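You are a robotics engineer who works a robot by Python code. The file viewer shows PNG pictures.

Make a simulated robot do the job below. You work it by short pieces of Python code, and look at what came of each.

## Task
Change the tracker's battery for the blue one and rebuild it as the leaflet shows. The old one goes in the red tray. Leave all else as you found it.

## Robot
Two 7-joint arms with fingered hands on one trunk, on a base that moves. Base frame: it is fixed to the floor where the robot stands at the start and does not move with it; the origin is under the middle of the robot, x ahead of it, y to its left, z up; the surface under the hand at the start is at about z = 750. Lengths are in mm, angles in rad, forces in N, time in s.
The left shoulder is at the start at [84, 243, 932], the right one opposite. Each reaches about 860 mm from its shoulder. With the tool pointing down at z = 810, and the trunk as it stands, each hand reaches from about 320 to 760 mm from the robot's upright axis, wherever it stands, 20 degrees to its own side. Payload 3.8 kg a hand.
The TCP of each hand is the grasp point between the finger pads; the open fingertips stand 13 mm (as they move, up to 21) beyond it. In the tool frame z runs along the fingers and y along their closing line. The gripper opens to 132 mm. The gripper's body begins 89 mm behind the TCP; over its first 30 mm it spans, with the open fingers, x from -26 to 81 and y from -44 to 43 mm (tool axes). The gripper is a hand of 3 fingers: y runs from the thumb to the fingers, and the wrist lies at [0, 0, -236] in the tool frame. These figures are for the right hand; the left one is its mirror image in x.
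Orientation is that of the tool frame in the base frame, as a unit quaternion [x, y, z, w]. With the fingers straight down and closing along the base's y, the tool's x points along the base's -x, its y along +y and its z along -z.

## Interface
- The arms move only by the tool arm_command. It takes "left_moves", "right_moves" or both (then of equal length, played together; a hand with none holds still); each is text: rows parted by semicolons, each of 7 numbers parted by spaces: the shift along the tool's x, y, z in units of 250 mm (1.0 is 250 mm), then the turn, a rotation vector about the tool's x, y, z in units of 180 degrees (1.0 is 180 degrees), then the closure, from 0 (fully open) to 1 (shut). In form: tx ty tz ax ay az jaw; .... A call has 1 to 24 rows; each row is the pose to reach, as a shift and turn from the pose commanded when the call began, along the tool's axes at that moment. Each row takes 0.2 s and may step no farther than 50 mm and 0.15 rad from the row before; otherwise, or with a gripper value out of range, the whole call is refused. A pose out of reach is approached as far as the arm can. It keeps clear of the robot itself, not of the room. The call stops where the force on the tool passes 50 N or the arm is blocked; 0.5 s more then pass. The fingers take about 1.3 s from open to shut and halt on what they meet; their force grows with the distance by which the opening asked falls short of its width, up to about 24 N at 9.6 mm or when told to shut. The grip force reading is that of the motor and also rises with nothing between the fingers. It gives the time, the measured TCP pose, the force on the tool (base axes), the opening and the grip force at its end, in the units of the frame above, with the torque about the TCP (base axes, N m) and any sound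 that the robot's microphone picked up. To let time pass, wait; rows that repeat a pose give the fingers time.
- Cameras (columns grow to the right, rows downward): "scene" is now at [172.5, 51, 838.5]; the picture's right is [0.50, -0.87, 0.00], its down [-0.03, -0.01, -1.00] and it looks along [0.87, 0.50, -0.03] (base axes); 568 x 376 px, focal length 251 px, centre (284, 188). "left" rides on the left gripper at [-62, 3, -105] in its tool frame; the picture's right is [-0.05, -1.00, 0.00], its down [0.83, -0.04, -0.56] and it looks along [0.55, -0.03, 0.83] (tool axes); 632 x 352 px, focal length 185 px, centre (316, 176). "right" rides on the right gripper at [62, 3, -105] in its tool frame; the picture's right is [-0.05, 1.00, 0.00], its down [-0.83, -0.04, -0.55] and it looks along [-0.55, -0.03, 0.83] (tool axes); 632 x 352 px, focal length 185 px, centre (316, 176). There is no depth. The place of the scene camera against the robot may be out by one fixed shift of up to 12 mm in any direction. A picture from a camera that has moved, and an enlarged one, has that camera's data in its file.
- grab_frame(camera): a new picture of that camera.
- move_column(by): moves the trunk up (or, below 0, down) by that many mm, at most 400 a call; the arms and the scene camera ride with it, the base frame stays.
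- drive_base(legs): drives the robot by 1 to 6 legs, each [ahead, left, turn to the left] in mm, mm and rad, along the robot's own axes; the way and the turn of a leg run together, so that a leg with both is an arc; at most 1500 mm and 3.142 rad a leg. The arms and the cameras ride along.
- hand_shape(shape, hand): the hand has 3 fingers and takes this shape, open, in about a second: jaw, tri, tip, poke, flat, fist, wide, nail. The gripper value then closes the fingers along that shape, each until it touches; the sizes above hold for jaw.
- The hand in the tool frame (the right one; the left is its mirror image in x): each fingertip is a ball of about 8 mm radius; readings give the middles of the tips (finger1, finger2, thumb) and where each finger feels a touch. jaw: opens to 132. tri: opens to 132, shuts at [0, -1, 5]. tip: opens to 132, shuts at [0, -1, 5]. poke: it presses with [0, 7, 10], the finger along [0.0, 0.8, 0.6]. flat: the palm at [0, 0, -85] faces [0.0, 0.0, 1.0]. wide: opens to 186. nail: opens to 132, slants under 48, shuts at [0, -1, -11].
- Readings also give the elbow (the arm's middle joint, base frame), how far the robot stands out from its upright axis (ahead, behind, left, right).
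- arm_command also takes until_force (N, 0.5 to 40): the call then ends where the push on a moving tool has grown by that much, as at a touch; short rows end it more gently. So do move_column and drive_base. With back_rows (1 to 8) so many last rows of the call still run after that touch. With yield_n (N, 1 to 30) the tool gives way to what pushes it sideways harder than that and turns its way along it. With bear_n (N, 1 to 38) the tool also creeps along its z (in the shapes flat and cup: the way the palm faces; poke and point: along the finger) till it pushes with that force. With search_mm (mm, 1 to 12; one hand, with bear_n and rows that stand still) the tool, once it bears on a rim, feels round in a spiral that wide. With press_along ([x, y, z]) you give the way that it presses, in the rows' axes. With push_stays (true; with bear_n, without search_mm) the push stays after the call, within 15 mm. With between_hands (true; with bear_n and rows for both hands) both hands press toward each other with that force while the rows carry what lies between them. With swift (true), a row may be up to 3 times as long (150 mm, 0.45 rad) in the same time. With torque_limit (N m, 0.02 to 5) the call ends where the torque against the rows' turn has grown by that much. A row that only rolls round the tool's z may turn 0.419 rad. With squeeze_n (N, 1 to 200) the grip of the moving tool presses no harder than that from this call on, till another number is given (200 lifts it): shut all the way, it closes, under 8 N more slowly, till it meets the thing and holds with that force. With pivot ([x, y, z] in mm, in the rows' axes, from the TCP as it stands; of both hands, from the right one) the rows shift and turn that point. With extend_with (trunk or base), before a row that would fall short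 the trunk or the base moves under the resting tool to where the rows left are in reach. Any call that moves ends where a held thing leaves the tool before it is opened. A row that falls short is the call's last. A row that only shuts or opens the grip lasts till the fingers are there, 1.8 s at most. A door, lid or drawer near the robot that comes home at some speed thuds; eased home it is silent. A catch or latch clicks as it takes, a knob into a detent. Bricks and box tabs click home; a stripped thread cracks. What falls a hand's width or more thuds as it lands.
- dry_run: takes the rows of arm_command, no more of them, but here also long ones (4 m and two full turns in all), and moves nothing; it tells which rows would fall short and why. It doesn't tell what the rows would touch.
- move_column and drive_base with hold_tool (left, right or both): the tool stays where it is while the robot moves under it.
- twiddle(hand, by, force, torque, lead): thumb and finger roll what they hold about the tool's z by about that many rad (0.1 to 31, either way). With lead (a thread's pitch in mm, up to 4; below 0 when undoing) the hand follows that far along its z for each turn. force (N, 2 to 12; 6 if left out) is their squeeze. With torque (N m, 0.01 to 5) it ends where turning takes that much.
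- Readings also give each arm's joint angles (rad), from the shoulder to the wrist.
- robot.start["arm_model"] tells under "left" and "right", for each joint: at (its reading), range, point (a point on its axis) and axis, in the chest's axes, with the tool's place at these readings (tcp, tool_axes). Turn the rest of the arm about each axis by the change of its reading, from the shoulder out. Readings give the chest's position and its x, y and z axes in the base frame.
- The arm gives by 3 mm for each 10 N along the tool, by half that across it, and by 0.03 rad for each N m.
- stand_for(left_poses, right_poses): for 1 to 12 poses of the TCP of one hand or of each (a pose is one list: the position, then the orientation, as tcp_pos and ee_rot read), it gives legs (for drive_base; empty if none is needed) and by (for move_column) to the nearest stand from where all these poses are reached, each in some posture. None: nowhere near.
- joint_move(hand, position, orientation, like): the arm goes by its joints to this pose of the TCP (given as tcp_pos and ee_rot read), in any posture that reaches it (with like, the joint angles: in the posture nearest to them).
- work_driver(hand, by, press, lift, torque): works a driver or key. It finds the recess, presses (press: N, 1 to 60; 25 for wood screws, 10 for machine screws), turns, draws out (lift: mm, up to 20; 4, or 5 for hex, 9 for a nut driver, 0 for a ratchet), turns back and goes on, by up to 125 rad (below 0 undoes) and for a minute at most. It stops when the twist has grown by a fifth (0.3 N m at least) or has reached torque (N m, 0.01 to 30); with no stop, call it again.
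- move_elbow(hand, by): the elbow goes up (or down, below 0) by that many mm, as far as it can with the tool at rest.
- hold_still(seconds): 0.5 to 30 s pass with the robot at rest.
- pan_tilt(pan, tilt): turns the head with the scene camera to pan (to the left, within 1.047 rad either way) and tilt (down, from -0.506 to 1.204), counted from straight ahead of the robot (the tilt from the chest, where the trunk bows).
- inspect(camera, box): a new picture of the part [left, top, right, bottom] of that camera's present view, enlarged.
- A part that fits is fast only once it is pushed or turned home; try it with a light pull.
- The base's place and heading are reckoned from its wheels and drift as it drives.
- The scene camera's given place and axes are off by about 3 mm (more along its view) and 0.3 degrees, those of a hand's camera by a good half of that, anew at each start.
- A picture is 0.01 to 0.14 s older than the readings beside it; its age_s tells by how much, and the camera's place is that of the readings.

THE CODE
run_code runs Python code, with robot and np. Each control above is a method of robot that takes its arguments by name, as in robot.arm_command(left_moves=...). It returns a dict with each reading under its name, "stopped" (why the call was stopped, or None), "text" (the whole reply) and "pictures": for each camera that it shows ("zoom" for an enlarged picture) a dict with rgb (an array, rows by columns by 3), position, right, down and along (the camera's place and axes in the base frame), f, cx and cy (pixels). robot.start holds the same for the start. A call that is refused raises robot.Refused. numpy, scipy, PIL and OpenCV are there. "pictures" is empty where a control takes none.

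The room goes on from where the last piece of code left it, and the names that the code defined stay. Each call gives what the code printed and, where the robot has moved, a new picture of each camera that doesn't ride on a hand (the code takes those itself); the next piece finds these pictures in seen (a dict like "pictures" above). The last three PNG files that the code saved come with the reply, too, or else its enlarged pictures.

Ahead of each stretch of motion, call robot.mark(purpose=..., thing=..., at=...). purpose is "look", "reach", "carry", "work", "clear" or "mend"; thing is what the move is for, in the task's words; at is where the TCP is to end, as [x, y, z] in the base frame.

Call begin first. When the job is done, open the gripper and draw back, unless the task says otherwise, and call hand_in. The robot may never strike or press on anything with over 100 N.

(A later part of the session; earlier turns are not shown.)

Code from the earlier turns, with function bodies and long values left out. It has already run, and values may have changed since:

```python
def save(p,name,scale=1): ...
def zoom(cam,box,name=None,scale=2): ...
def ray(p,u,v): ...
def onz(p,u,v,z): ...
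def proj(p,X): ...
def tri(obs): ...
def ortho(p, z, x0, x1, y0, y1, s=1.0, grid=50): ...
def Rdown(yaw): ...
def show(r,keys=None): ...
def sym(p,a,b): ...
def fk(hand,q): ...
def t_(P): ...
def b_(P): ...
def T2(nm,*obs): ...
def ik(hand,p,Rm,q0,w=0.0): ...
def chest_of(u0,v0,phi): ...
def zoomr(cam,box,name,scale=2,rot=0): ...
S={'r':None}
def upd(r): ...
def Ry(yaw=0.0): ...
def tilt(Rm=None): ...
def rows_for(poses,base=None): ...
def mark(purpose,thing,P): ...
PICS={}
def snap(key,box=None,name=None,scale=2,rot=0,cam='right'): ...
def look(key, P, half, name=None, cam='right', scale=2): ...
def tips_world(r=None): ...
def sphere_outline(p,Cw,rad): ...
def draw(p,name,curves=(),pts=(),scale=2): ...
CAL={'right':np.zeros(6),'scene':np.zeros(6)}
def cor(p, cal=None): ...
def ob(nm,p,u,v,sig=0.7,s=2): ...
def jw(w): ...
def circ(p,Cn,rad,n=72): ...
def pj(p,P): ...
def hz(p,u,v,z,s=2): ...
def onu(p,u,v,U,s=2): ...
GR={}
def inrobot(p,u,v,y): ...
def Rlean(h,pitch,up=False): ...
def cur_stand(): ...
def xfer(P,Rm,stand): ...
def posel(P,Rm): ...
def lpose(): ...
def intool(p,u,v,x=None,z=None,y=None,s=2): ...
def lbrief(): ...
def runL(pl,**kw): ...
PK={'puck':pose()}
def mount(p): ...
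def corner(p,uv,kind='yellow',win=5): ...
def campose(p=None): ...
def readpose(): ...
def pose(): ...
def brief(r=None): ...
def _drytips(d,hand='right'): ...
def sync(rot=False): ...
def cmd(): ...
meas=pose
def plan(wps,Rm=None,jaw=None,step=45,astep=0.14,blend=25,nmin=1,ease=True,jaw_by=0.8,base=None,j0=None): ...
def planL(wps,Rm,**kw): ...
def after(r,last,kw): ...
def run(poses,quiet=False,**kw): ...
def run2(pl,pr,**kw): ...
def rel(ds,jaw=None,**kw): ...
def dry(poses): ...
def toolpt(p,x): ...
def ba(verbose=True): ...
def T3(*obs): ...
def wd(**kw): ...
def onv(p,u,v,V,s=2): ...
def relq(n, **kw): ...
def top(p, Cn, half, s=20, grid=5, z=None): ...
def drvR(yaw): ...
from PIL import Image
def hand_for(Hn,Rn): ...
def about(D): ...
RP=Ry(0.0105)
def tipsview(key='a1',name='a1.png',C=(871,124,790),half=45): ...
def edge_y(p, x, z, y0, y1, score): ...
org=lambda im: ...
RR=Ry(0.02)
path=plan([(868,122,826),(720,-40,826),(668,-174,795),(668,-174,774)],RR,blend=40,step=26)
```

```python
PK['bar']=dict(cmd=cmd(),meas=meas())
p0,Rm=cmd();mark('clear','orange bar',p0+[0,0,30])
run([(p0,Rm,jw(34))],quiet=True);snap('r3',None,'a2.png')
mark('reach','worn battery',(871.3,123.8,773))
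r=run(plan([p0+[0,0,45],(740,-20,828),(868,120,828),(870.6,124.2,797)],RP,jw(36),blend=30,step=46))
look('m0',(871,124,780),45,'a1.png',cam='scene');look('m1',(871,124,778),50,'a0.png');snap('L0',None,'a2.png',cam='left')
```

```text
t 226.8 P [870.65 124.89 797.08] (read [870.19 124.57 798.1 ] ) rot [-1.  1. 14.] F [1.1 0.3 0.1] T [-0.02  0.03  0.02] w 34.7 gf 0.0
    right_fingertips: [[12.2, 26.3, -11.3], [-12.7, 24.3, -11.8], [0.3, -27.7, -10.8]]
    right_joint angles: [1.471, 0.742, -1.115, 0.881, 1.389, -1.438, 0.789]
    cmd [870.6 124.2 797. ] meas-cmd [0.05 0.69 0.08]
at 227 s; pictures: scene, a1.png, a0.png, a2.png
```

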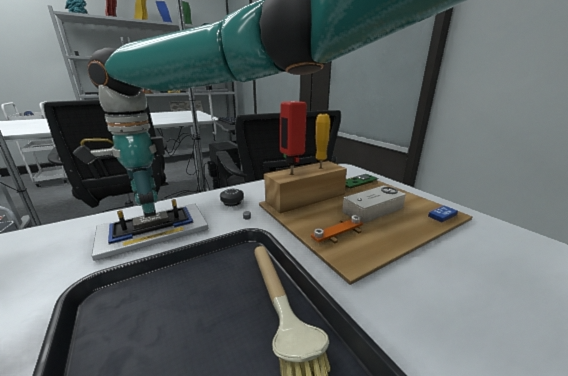

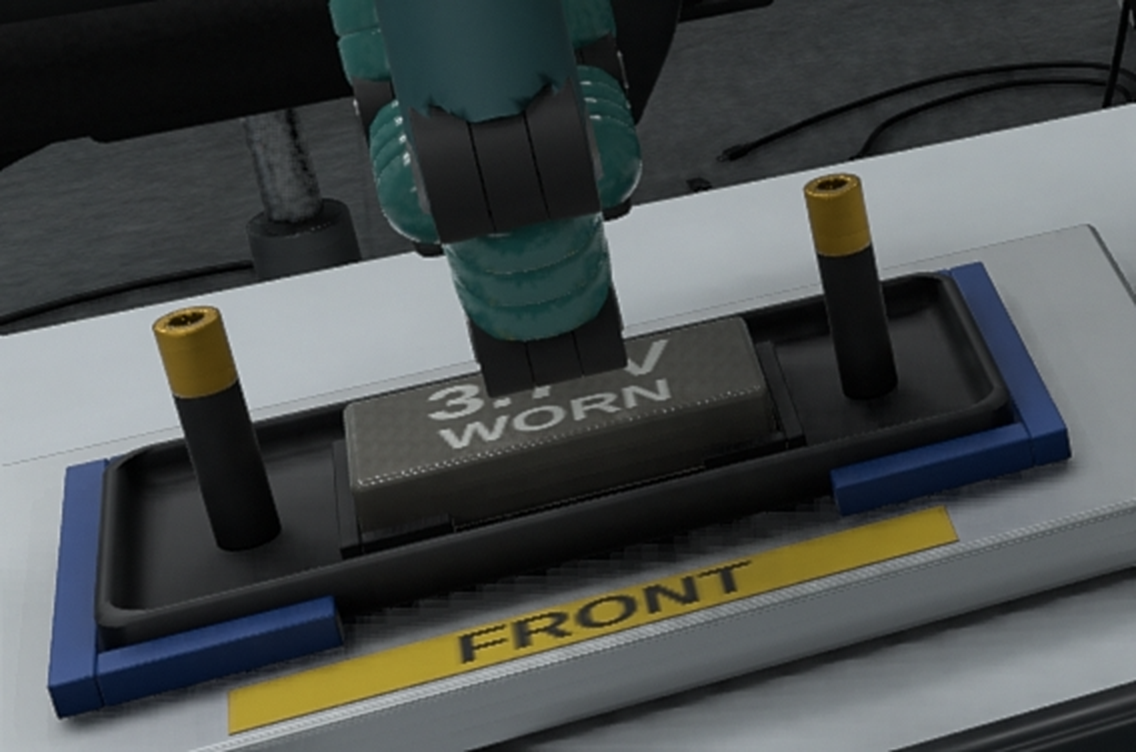

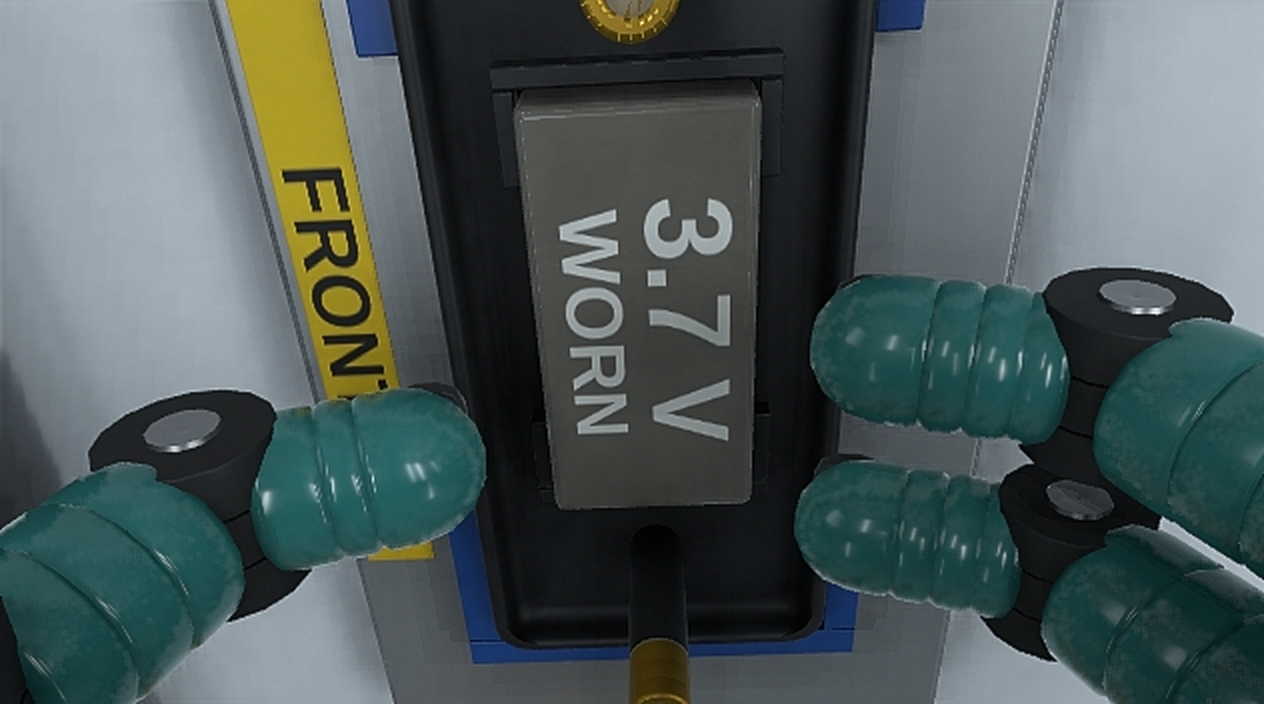

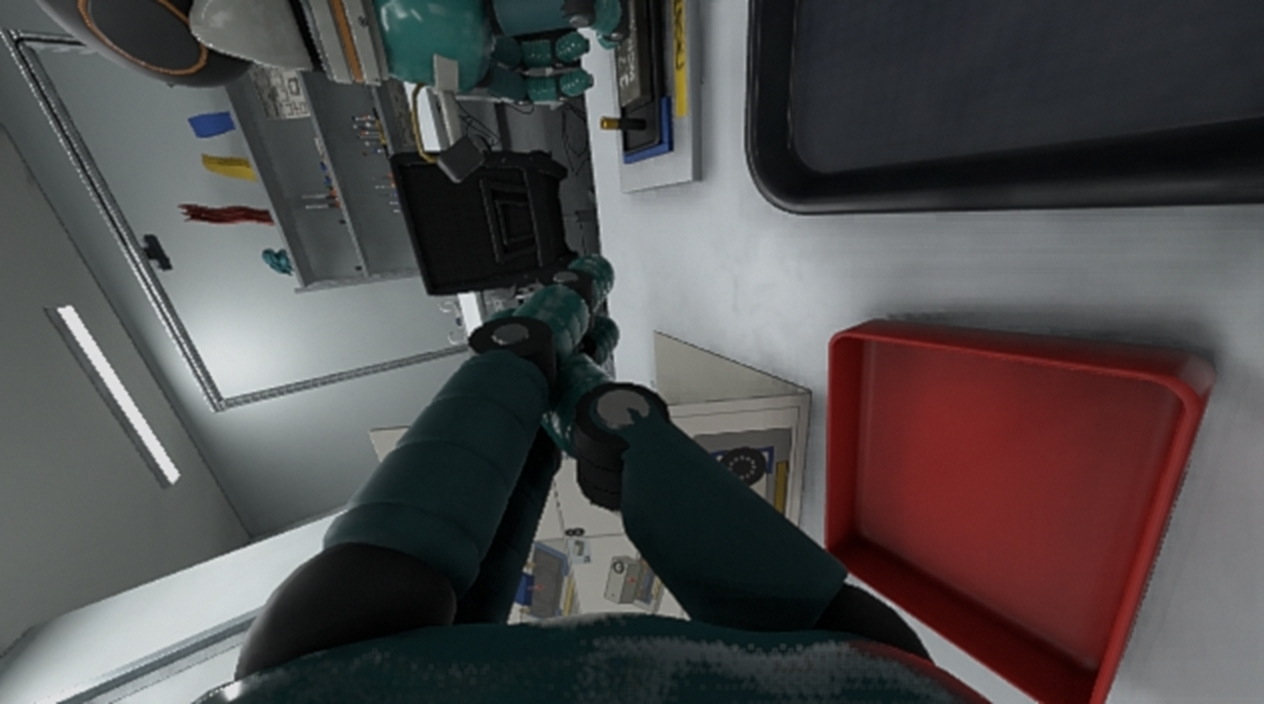

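```python
CAL['left']=np.zeros(6)
h,s,L=PICS['m1'],PICS['m0'],PICS['L0']
OB=[hz(h,*q,780) for q in [(518,113),(762,103),(752,504),(555,509)]];print(np.round(OB,2),np.mean(OB,0))
print([intool(h,*q,z=17.1).round(2).tolist() for q in [(518,113),(762,103),(752,504),(555,509)]])
print('bay outer',[hz(h,*q,772.5).round(1).tolist() for q in [(491,68),(784,54),(765,488),(539,490)]])
print('bay inner',[hz(h,*q,772.5).round(1).tolist() for q in [(513,92),(762,80)]],'side wall ends',hz(h,503,187,772.5),hz(h,533,423,772.5))
print('batt FL',T3((s,353,485),(h,519,114)),'wall',T3((s,341,547),(h,491,68)))
print('red rim',[hz(L,*q,780).round(0).tolist() for q in [(829,335),(1205,385),(825,552),(1108,700)]],'bottom',[hz(L,*q,750).round(0).tolist() for q in [(872,318),(1216,365)]])
print('leaflet',hz(L,811,390,750),hz(L,654,330,750),'top',onv(L,371,429,hz(L,811,390,750)[1]))
print(lpose()[0],t_(S['r']['left_elbow']))
```

```text
[[857.31 155.79 780.  ]
 [886.47 155.9  780.  ]
 [887.34  96.67 780.  ]
 [857.04  96.83 780.  ]] [872.04 126.3  780.  ]
[[31.66, -12.28, 17.1], [31.34, 16.65, 17.1], [-27.39, 16.66, 17.1], [-26.76, -13.38, 17.1]]
bay outer [[853.6, 159.5, 772.5], [889.9, 159.8, 772.5], [890.3, 94.3, 772.5], [853.8, 95.2, 772.5]]
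bay inner [[856.0, 156.5, 772.5], [887.3, 156.9, 772.5]] side wall ends [853.46 144.57 772.5 ] [854.05 107.87 772.5 ]
batt FL (array([857.33, 154.81, 778.62]), [0.52, 0.52]) wall (array([853.43, 158.35, 770.53]), [0.73, 0.73])
red rim [[686.0, 307.0, 780.0], [574.0, 294.0, 780.0], [672.0, 454.0, 780.0], [561.0, 423.0, 780.0]] bottom [[680.0, 303.0, 750.0], [574.0, 297.0, 750.0]]
leaflet [712.   361.13 750.  ] [904.32 362.95 750.  ] top [ 861.17  361.13 1015.55]
[677.06 269.31 906.4 ] [ 356.05  593.71 1021.3 ]
at 227 s; pictures: none, as the robot has not moved
```

```python
RBt=Ry(0.006)
r=run(plan([(872.3,124.8,790),(872.3,124.8,773.3)],RBt,step=10,blend=3),until_force=3)
look('m1',(871,124,778),50,'a0.png')
if not r['stopped']:
    r=rel([(0,0,0)],jaw=1.0,squeeze_n=6)
look('m0',(871,124,780),45,'a1.png',cam='scene');look('ob0',(871,124,778),50,'a2.png')
```

```text
t 228.4 P [871.88 123.7  774.82] (read [871.88 124.25 775.2 ] ) rot [0. 0. 6.] F [0.3 0.6 0.7] T [ 0.04  0.04 -0.02] w 34.7 gf 0.1
    right_fingertips: [[12.2, 26.3, -11.3], [-12.7, 24.3, -11.8], [0.3, -27.7, -10.8]]
    right_joint angles: [1.461, 0.705, -1.162, 0.812, 1.412, -1.377, 0.764]
    cmd [872.3 124.8 773.3] meas-cmd [-0.42 -1.1   1.52]
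t 229.7 P [871.6  123.76 775.11] (read [871.6  124.36 775.5 ] ) rot [1. 1. 6.] F [1.1 1.1 1.4] T [ 0.02 -0.02  0.03] w 23.8 gf 5.2
    right_mean force: [0.38, -0.05, 0.72]
    right_fingertips: [[11.9, 18.6, -11.6], [-11.6, 19.2, -10.6], [0.5, -22.2, -12.0]]
    right_touch: [[11.3, 12.8, -5.3], [-12.5, 14.0, -5.3], [0.2, -16.3, -5.6]]
    right_joint angles: [1.461, 0.705, -1.162, 0.812, 1.412, -1.379, 0.764]
    cmd [872.3 124.8 773.3] meas-cmd [-0.7  -1.04  1.81]
at 230 s; pictures: scene, a0.png, a1.png, a2.png
```

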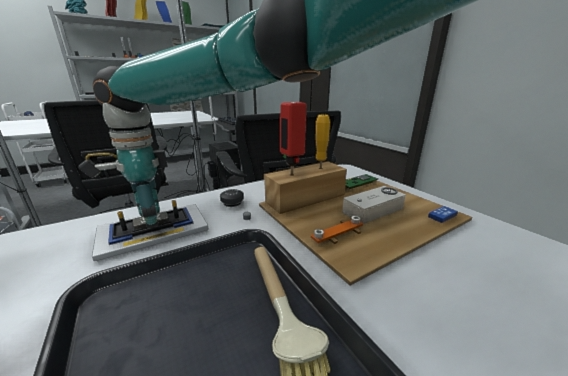

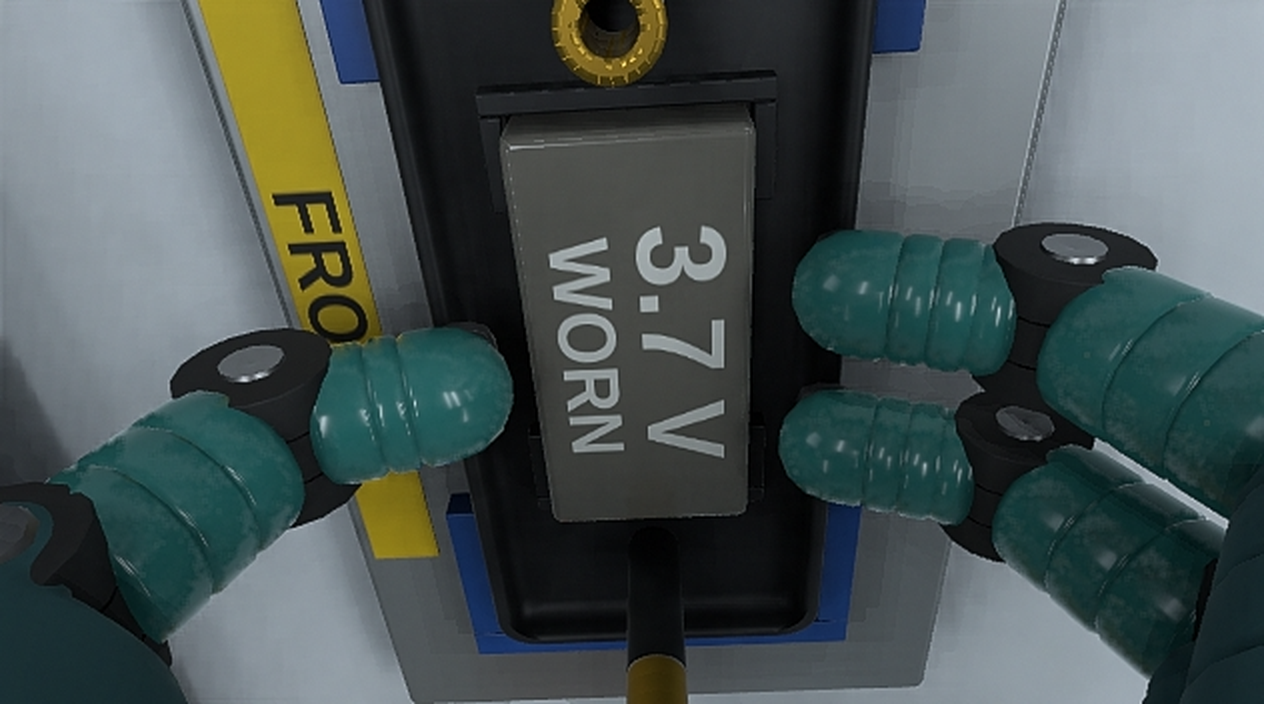

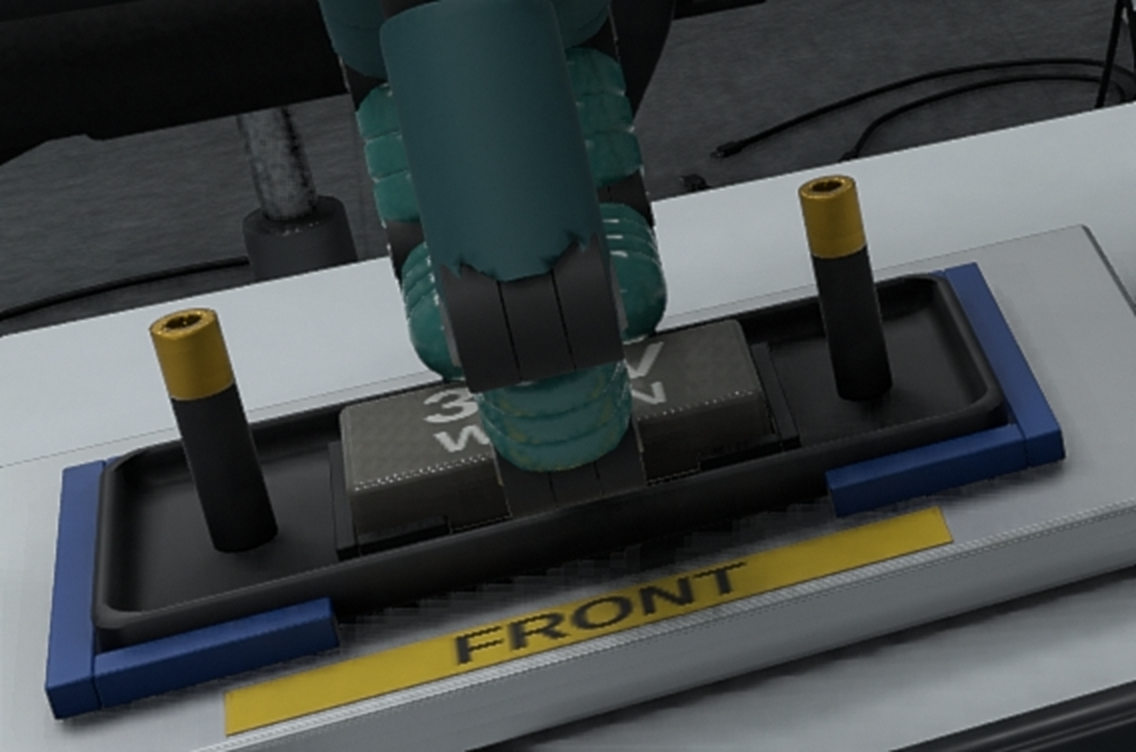

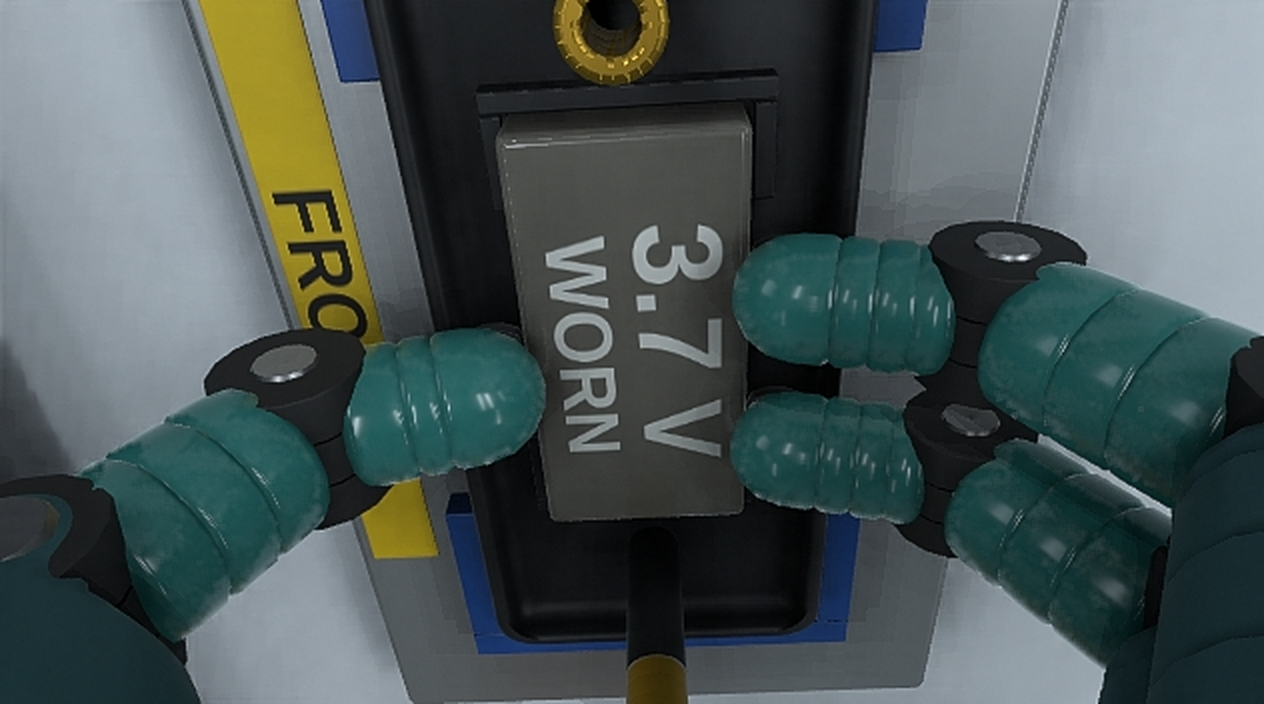

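```python
GR['old']=dict(cmd=cmd(),meas=meas())
mark('carry','worn battery',(624,360,760))
r=rel([(0,0,2),(0,0,5),(0,0,9),(0,0,14),(0,0,19)],until_force=4)
look('m0',(871,124,780),45,'a1.png',cam='scene');look('ob1',(871,124,790),50,'a0.png')
```

```text
t 231.1 P [872.3  126.56 791.46] (read [871.88 127.35 792.  ] ) rot [2. 0. 6.] F [ 1.1  0.1 -0.7] T [-0.01 -0.01 -0.04] w 23.1 gf 6.0
    right_fingertips: [[11.9, 18.6, -11.6], [-11.6, 19.2, -10.6], [0.5, -22.2, -12.0]]
    right_touch: [[11.2, 14.4, -4.8], [-11.1, 14.1, -4.2], [0.4, -15.6, -3.2]]
    right_joint angles: [1.482, 0.721, -1.152, 0.838, 1.414, -1.412, 0.778]
    cmd [872.3 124.8 792.3] meas-cmd [-0.    1.76 -0.84]
at 231 s; pictures: scene, a1.png, a0.png
```

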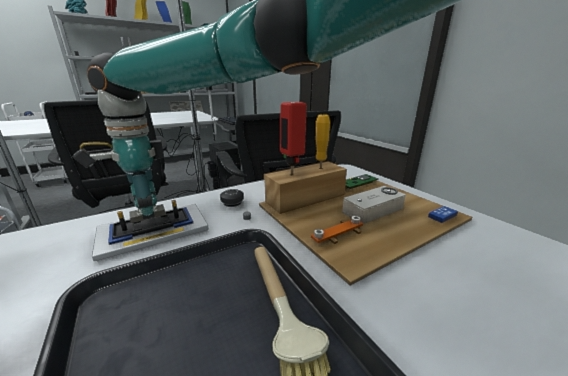

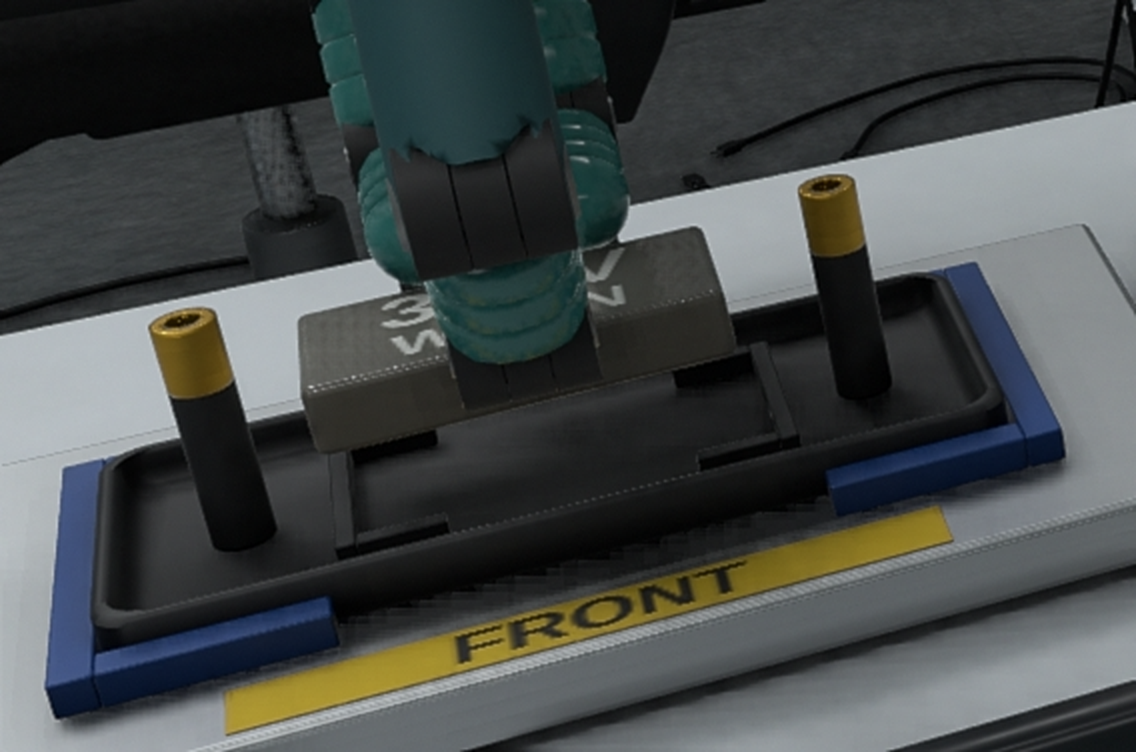

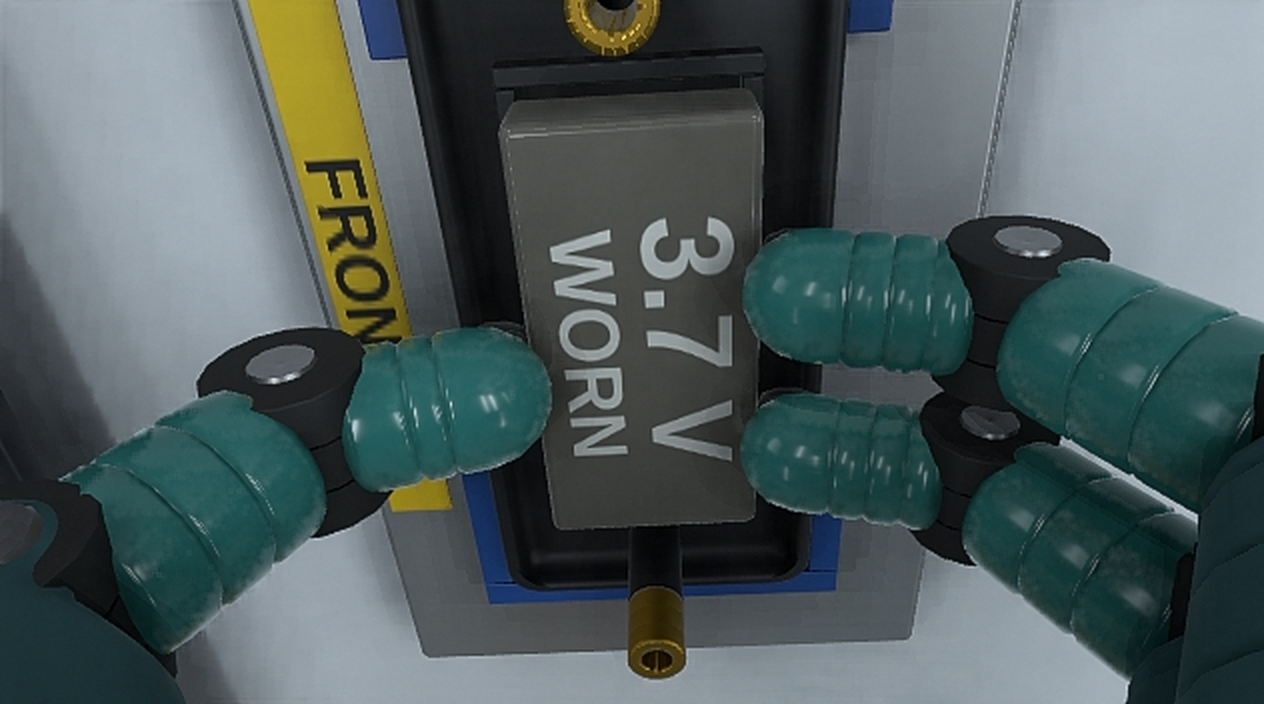

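```python
p=dict(robot.start['pictures']['scene']);p['cam']='scene'
draw(p,'a0.png',pts=[pj(p,q) for q in [(560,560,750),(560,560,930),(623,372,750),(450,560,750)]])
RT90=Ry(np.pi/2+0.11)
pr=plan([(872,124.8,826),(740,240,835),(624,368,820),(624,368,772)],RT90,blend=35,step=40)
dry(pr)
RLa=Rlean(0.25,0.55,True)
pl=planL([(590,400,925),(550,550,935)],RLa,blend=60)
print(len(pl),robot.dry_run(left_moves=rows_for(pl,lpose()))['text'].split('\n')[0])
```

```text
15 every row is in reach
9 every row is in reach
at 231 s; pictures: scene, a0.png
```

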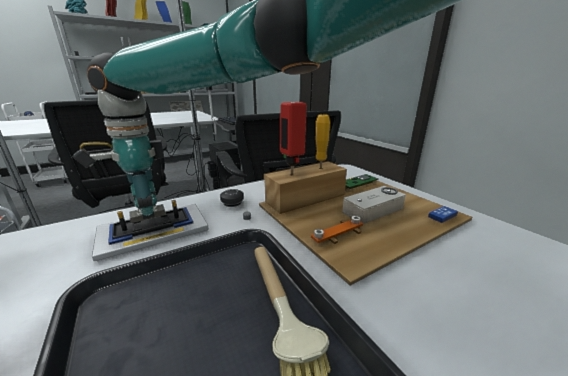

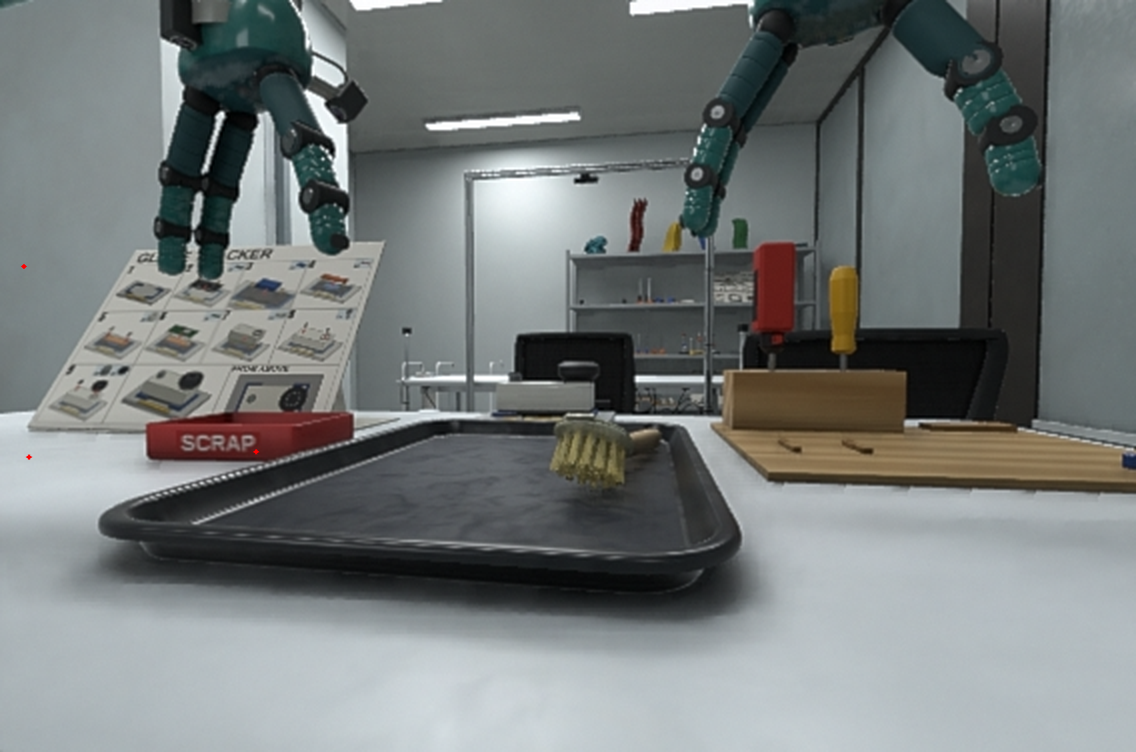

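```python
pr=plan([(872,124.8,828),(740,240,838),(624,368,830),(624,368,795)],RT90,blend=30,step=34,astep=0.125)
pl=pl+[pl[-1]]*(len(pr)-len(pl));print(len(pr))
r=run2(pl,pr)
snap('m1',None,'a0.png');snap('L0',None,'a2.png',cam='left')
```

```text
16
t 234.7 L [550.76 549.7  933.8 ] tips [[572.6, 543.4, 936.2], [565.1, 565.6, 935.9], [561.8, 552.8, 968.4]] F [-0.6  0.3 -0.2] q [0.768, 1.492, -0.782, 2.477, 0.236, -1.059, 1.45] touch None stop None chest [141.8, 198.6, 1147.2] head [-0.899, 0.401]
t 234.7 P [623.18 370.14 794.5 ] (read [623.47 369.71 795.  ] ) rot [   1.    2. 1684.] F [-0.5  1.3 -0.4] T [0.01 0.03 0.02] w 22.2 gf 6.3
    right_fingertips: [[11.2, 18.4, -10.6], [-11.6, 19.2, -10.6], [0.5, -22.2, -12.0]]
    right_touch: [[12.5, 13.7, -3.4], [-10.4, 13.7, -4.4], [-0.2, -15.9, -3.6]]
    right_joint angles: [1.609, 0.307, -1.299, 1.225, 1.339, -1.461, -0.066]
    cmd [624. 368. 795.] meas-cmd [-0.82  2.14 -0.5 ]
at 235 s; pictures: scene, a0.png, a2.png
```

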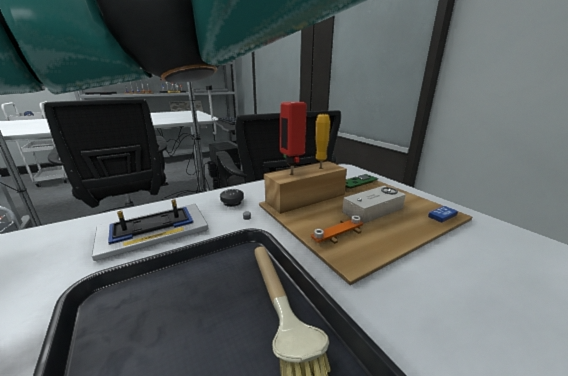

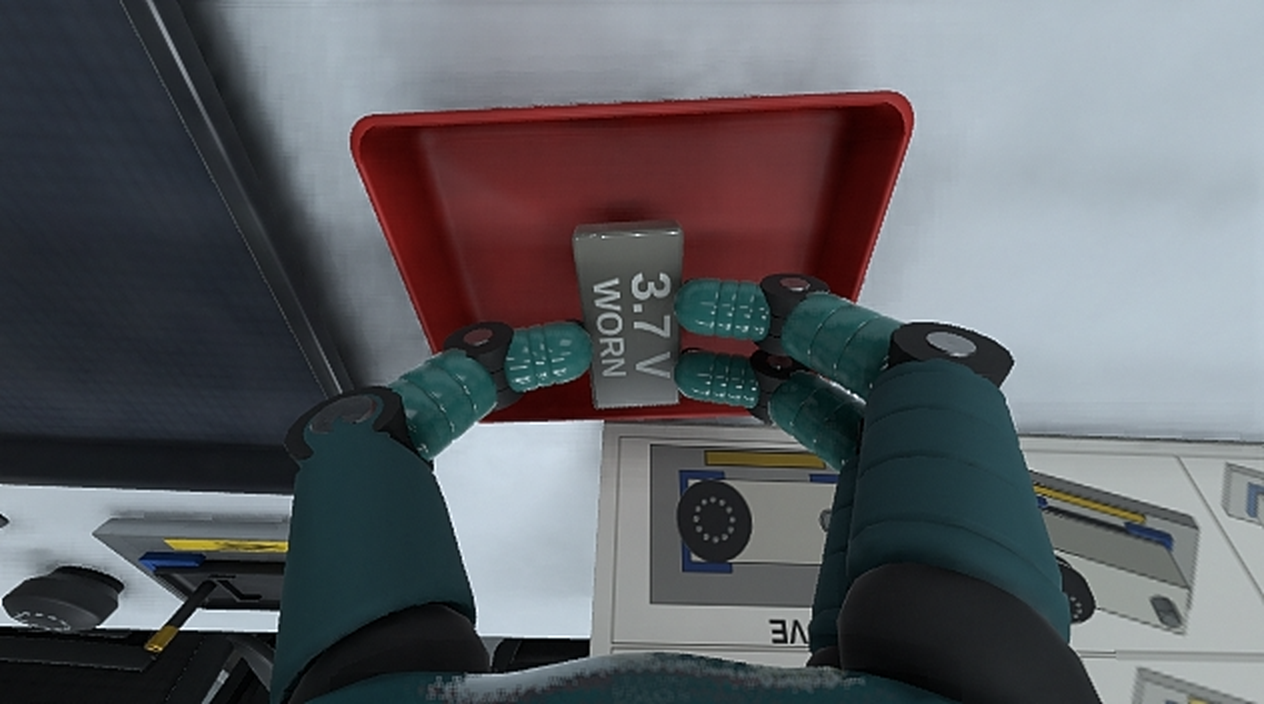

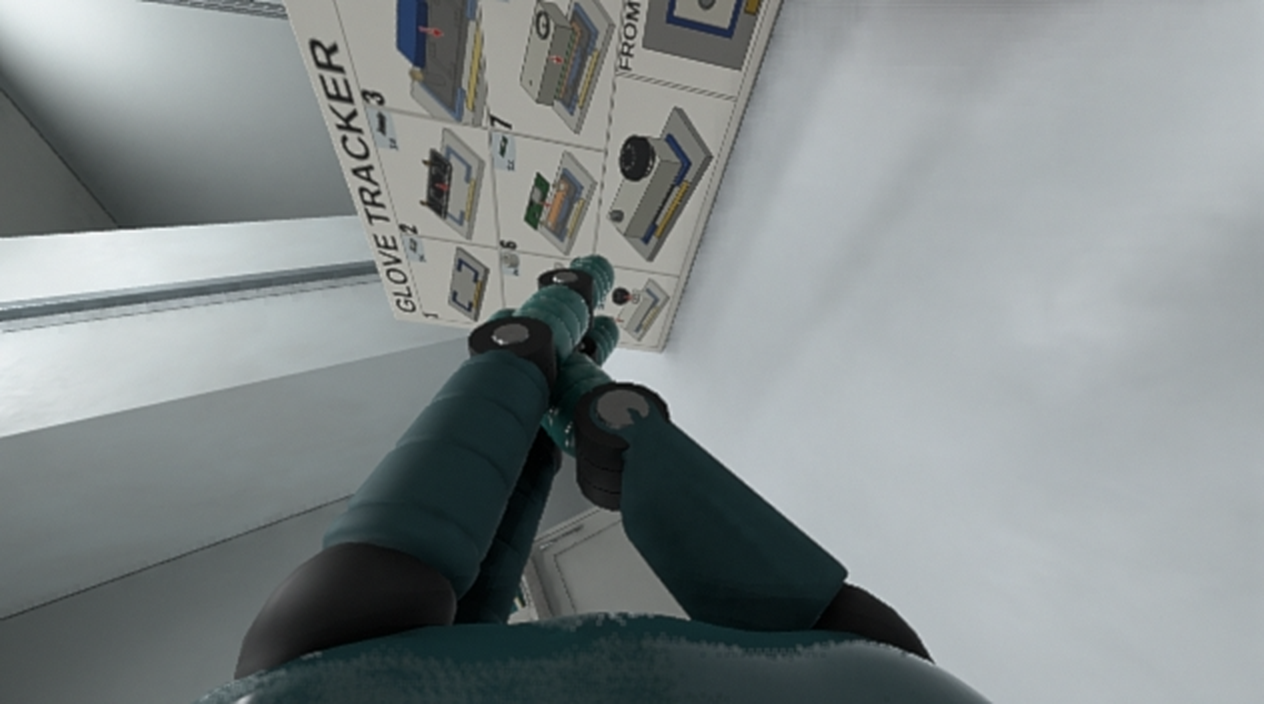

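```python
h=PICS['m1'];print([intool(h,*q,z=14.5).round(0).tolist() for q in [(362,130),(901,105),(485,419)]])
r=run(plan([(624,368.5,768)],step=16),quiet=True)
r=rel([(0,0,-3),(0,0,-6),(0,0,-8),(0,0,-10),(0,0,-12),(0,0,-14)],until_force=2.5)
snap('m1',None,'a0.png')
p=snap('Lz',[170,0,330,90],None,cam='left');Image.fromarray(np.rot90(p['rgb'],-1)).resize((704,1264),Image.LANCZOS).save('a1.png')
```

```text
[[57.0, -71.0, 14.0], [56.0, 73.0, 14.0], [-51.0, -67.0, 14.0]]
t 236.8 P [624.57 369.62 760.77] (read [625.31 369.77 761.5 ] ) rot [   1.    2. 1683.] F [-0.2 -0.7  1. ] T [ 0.04  0.05 -0.02] w 22.0 gf 6.1
    right_fingertips: [[12.3, 18.6, -10.1], [-11.9, 17.9, -11.1], [0.5, -22.2, -12.0]]
    right_touch: [[12.3, 14.2, -4.3], [-12.0, 14.0, -3.4], [0.2, -15.5, -3.5]]
    right_joint angles: [1.576, 0.278, -1.342, 1.159, 1.321, -1.396, -0.094]
    stopped in row 5 (right hand): the force on the tool changed by as much as was asked; the commanded pose now lies on the row's line, as far along as the tool got
    cmd [624.49 368.93 762.01] meas-cmd [ 0.08  0.69 -1.24]
at 237 s; pictures: scene, a0.png, a1.png
```

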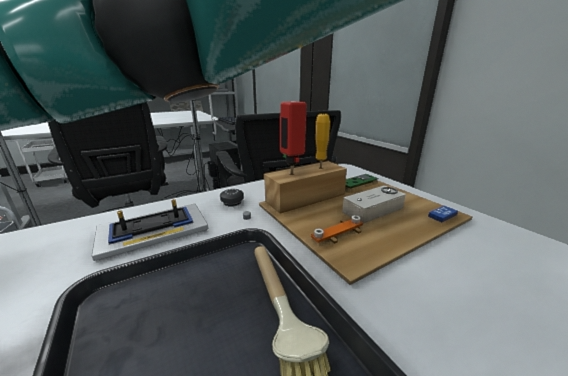

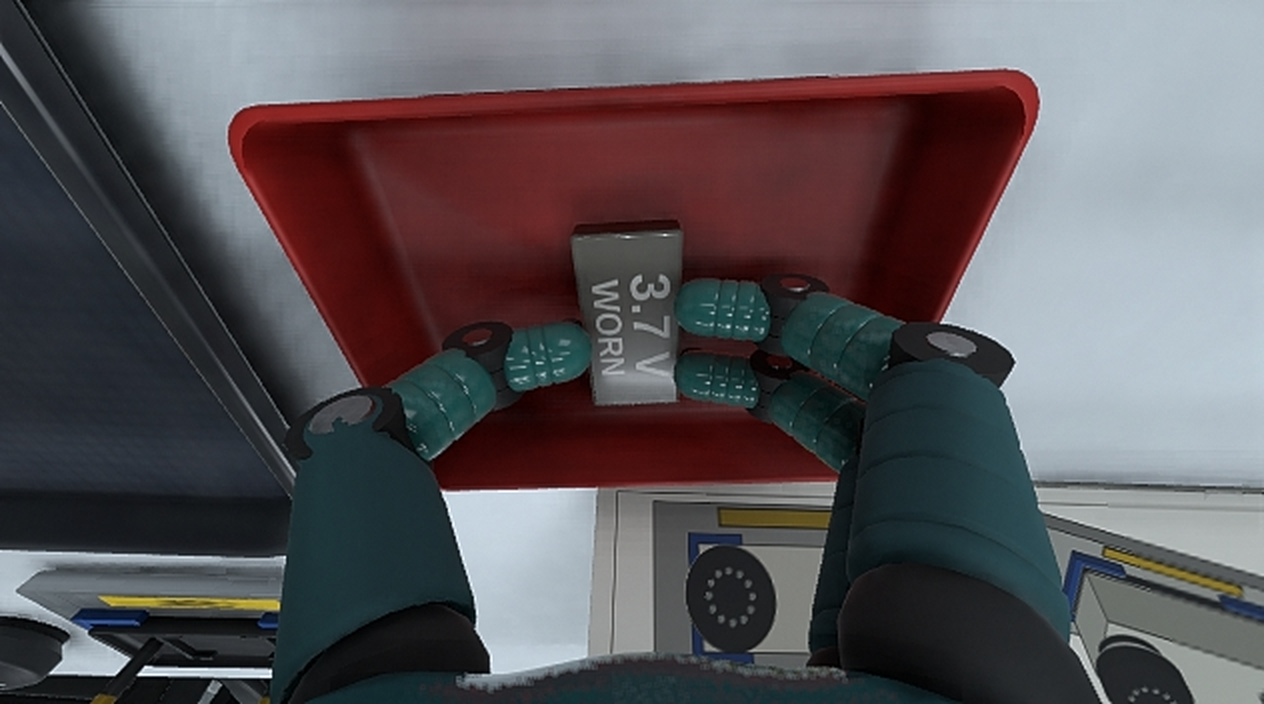

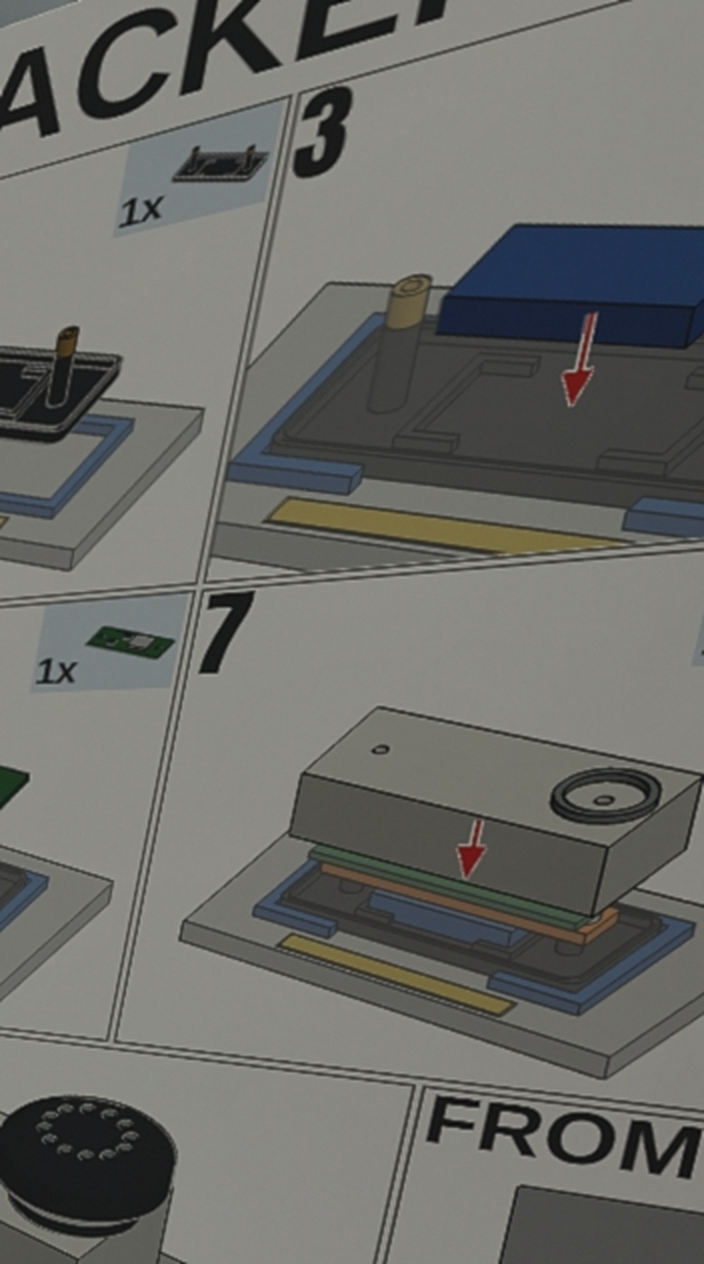

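```python
p0,Rm=cmd();mark('clear','worn battery',p0+[0,0,70])
run([(p0,Rm,jw(36))],quiet=True);snap('m2',None,'a2.png')
RN=Ry(0.018)
mark('reach','blue battery',(605.3,-414.6,764))
up=plan([p0+[0,0,42]],Rm,jw(36),step=30,ease=False)
rest=plan([(622,330,850),(615,-330,850),(605.3,-414.6,825),(605.3,-414.6,786)],RN,jw(36),blend=40,step=49,base=(up[-1][0],Rm))
print(len(up),len(rest));path=up+rest
dry(path[:24])
r=run(path[:24])
if len(path)>24: r=run(path[24:])
look('m1',(605,-414,770),50,'a0.png');look('m0',(605,-414,770),45,'a1.png',cam='scene')
```

```text
2 20
22 every row is in reach
t 242.9 P [ 605.31 -412.31  783.69] (read [ 605.24 -412.14  783.8 ] ) rot [ 1. -1. 15.] F [ 1.1 -0.3 -0.2] T [-0.   -0.03 -0.02] w 34.1 gf 0.1
    right_fingertips: [[12.6, 25.9, -9.8], [-12.6, 25.8, -10.7], [0.2, -28.0, -11.7]]
    right_joint angles: [0.878, 2.075, -1.702, 1.689, 2.264, -0.569, -0.225]
    cmd [ 605.3 -414.6  786. ] meas-cmd [ 0.01  2.29 -2.31]
at 243 s; pictures: scene, a2.png, a0.png, a1.png
```

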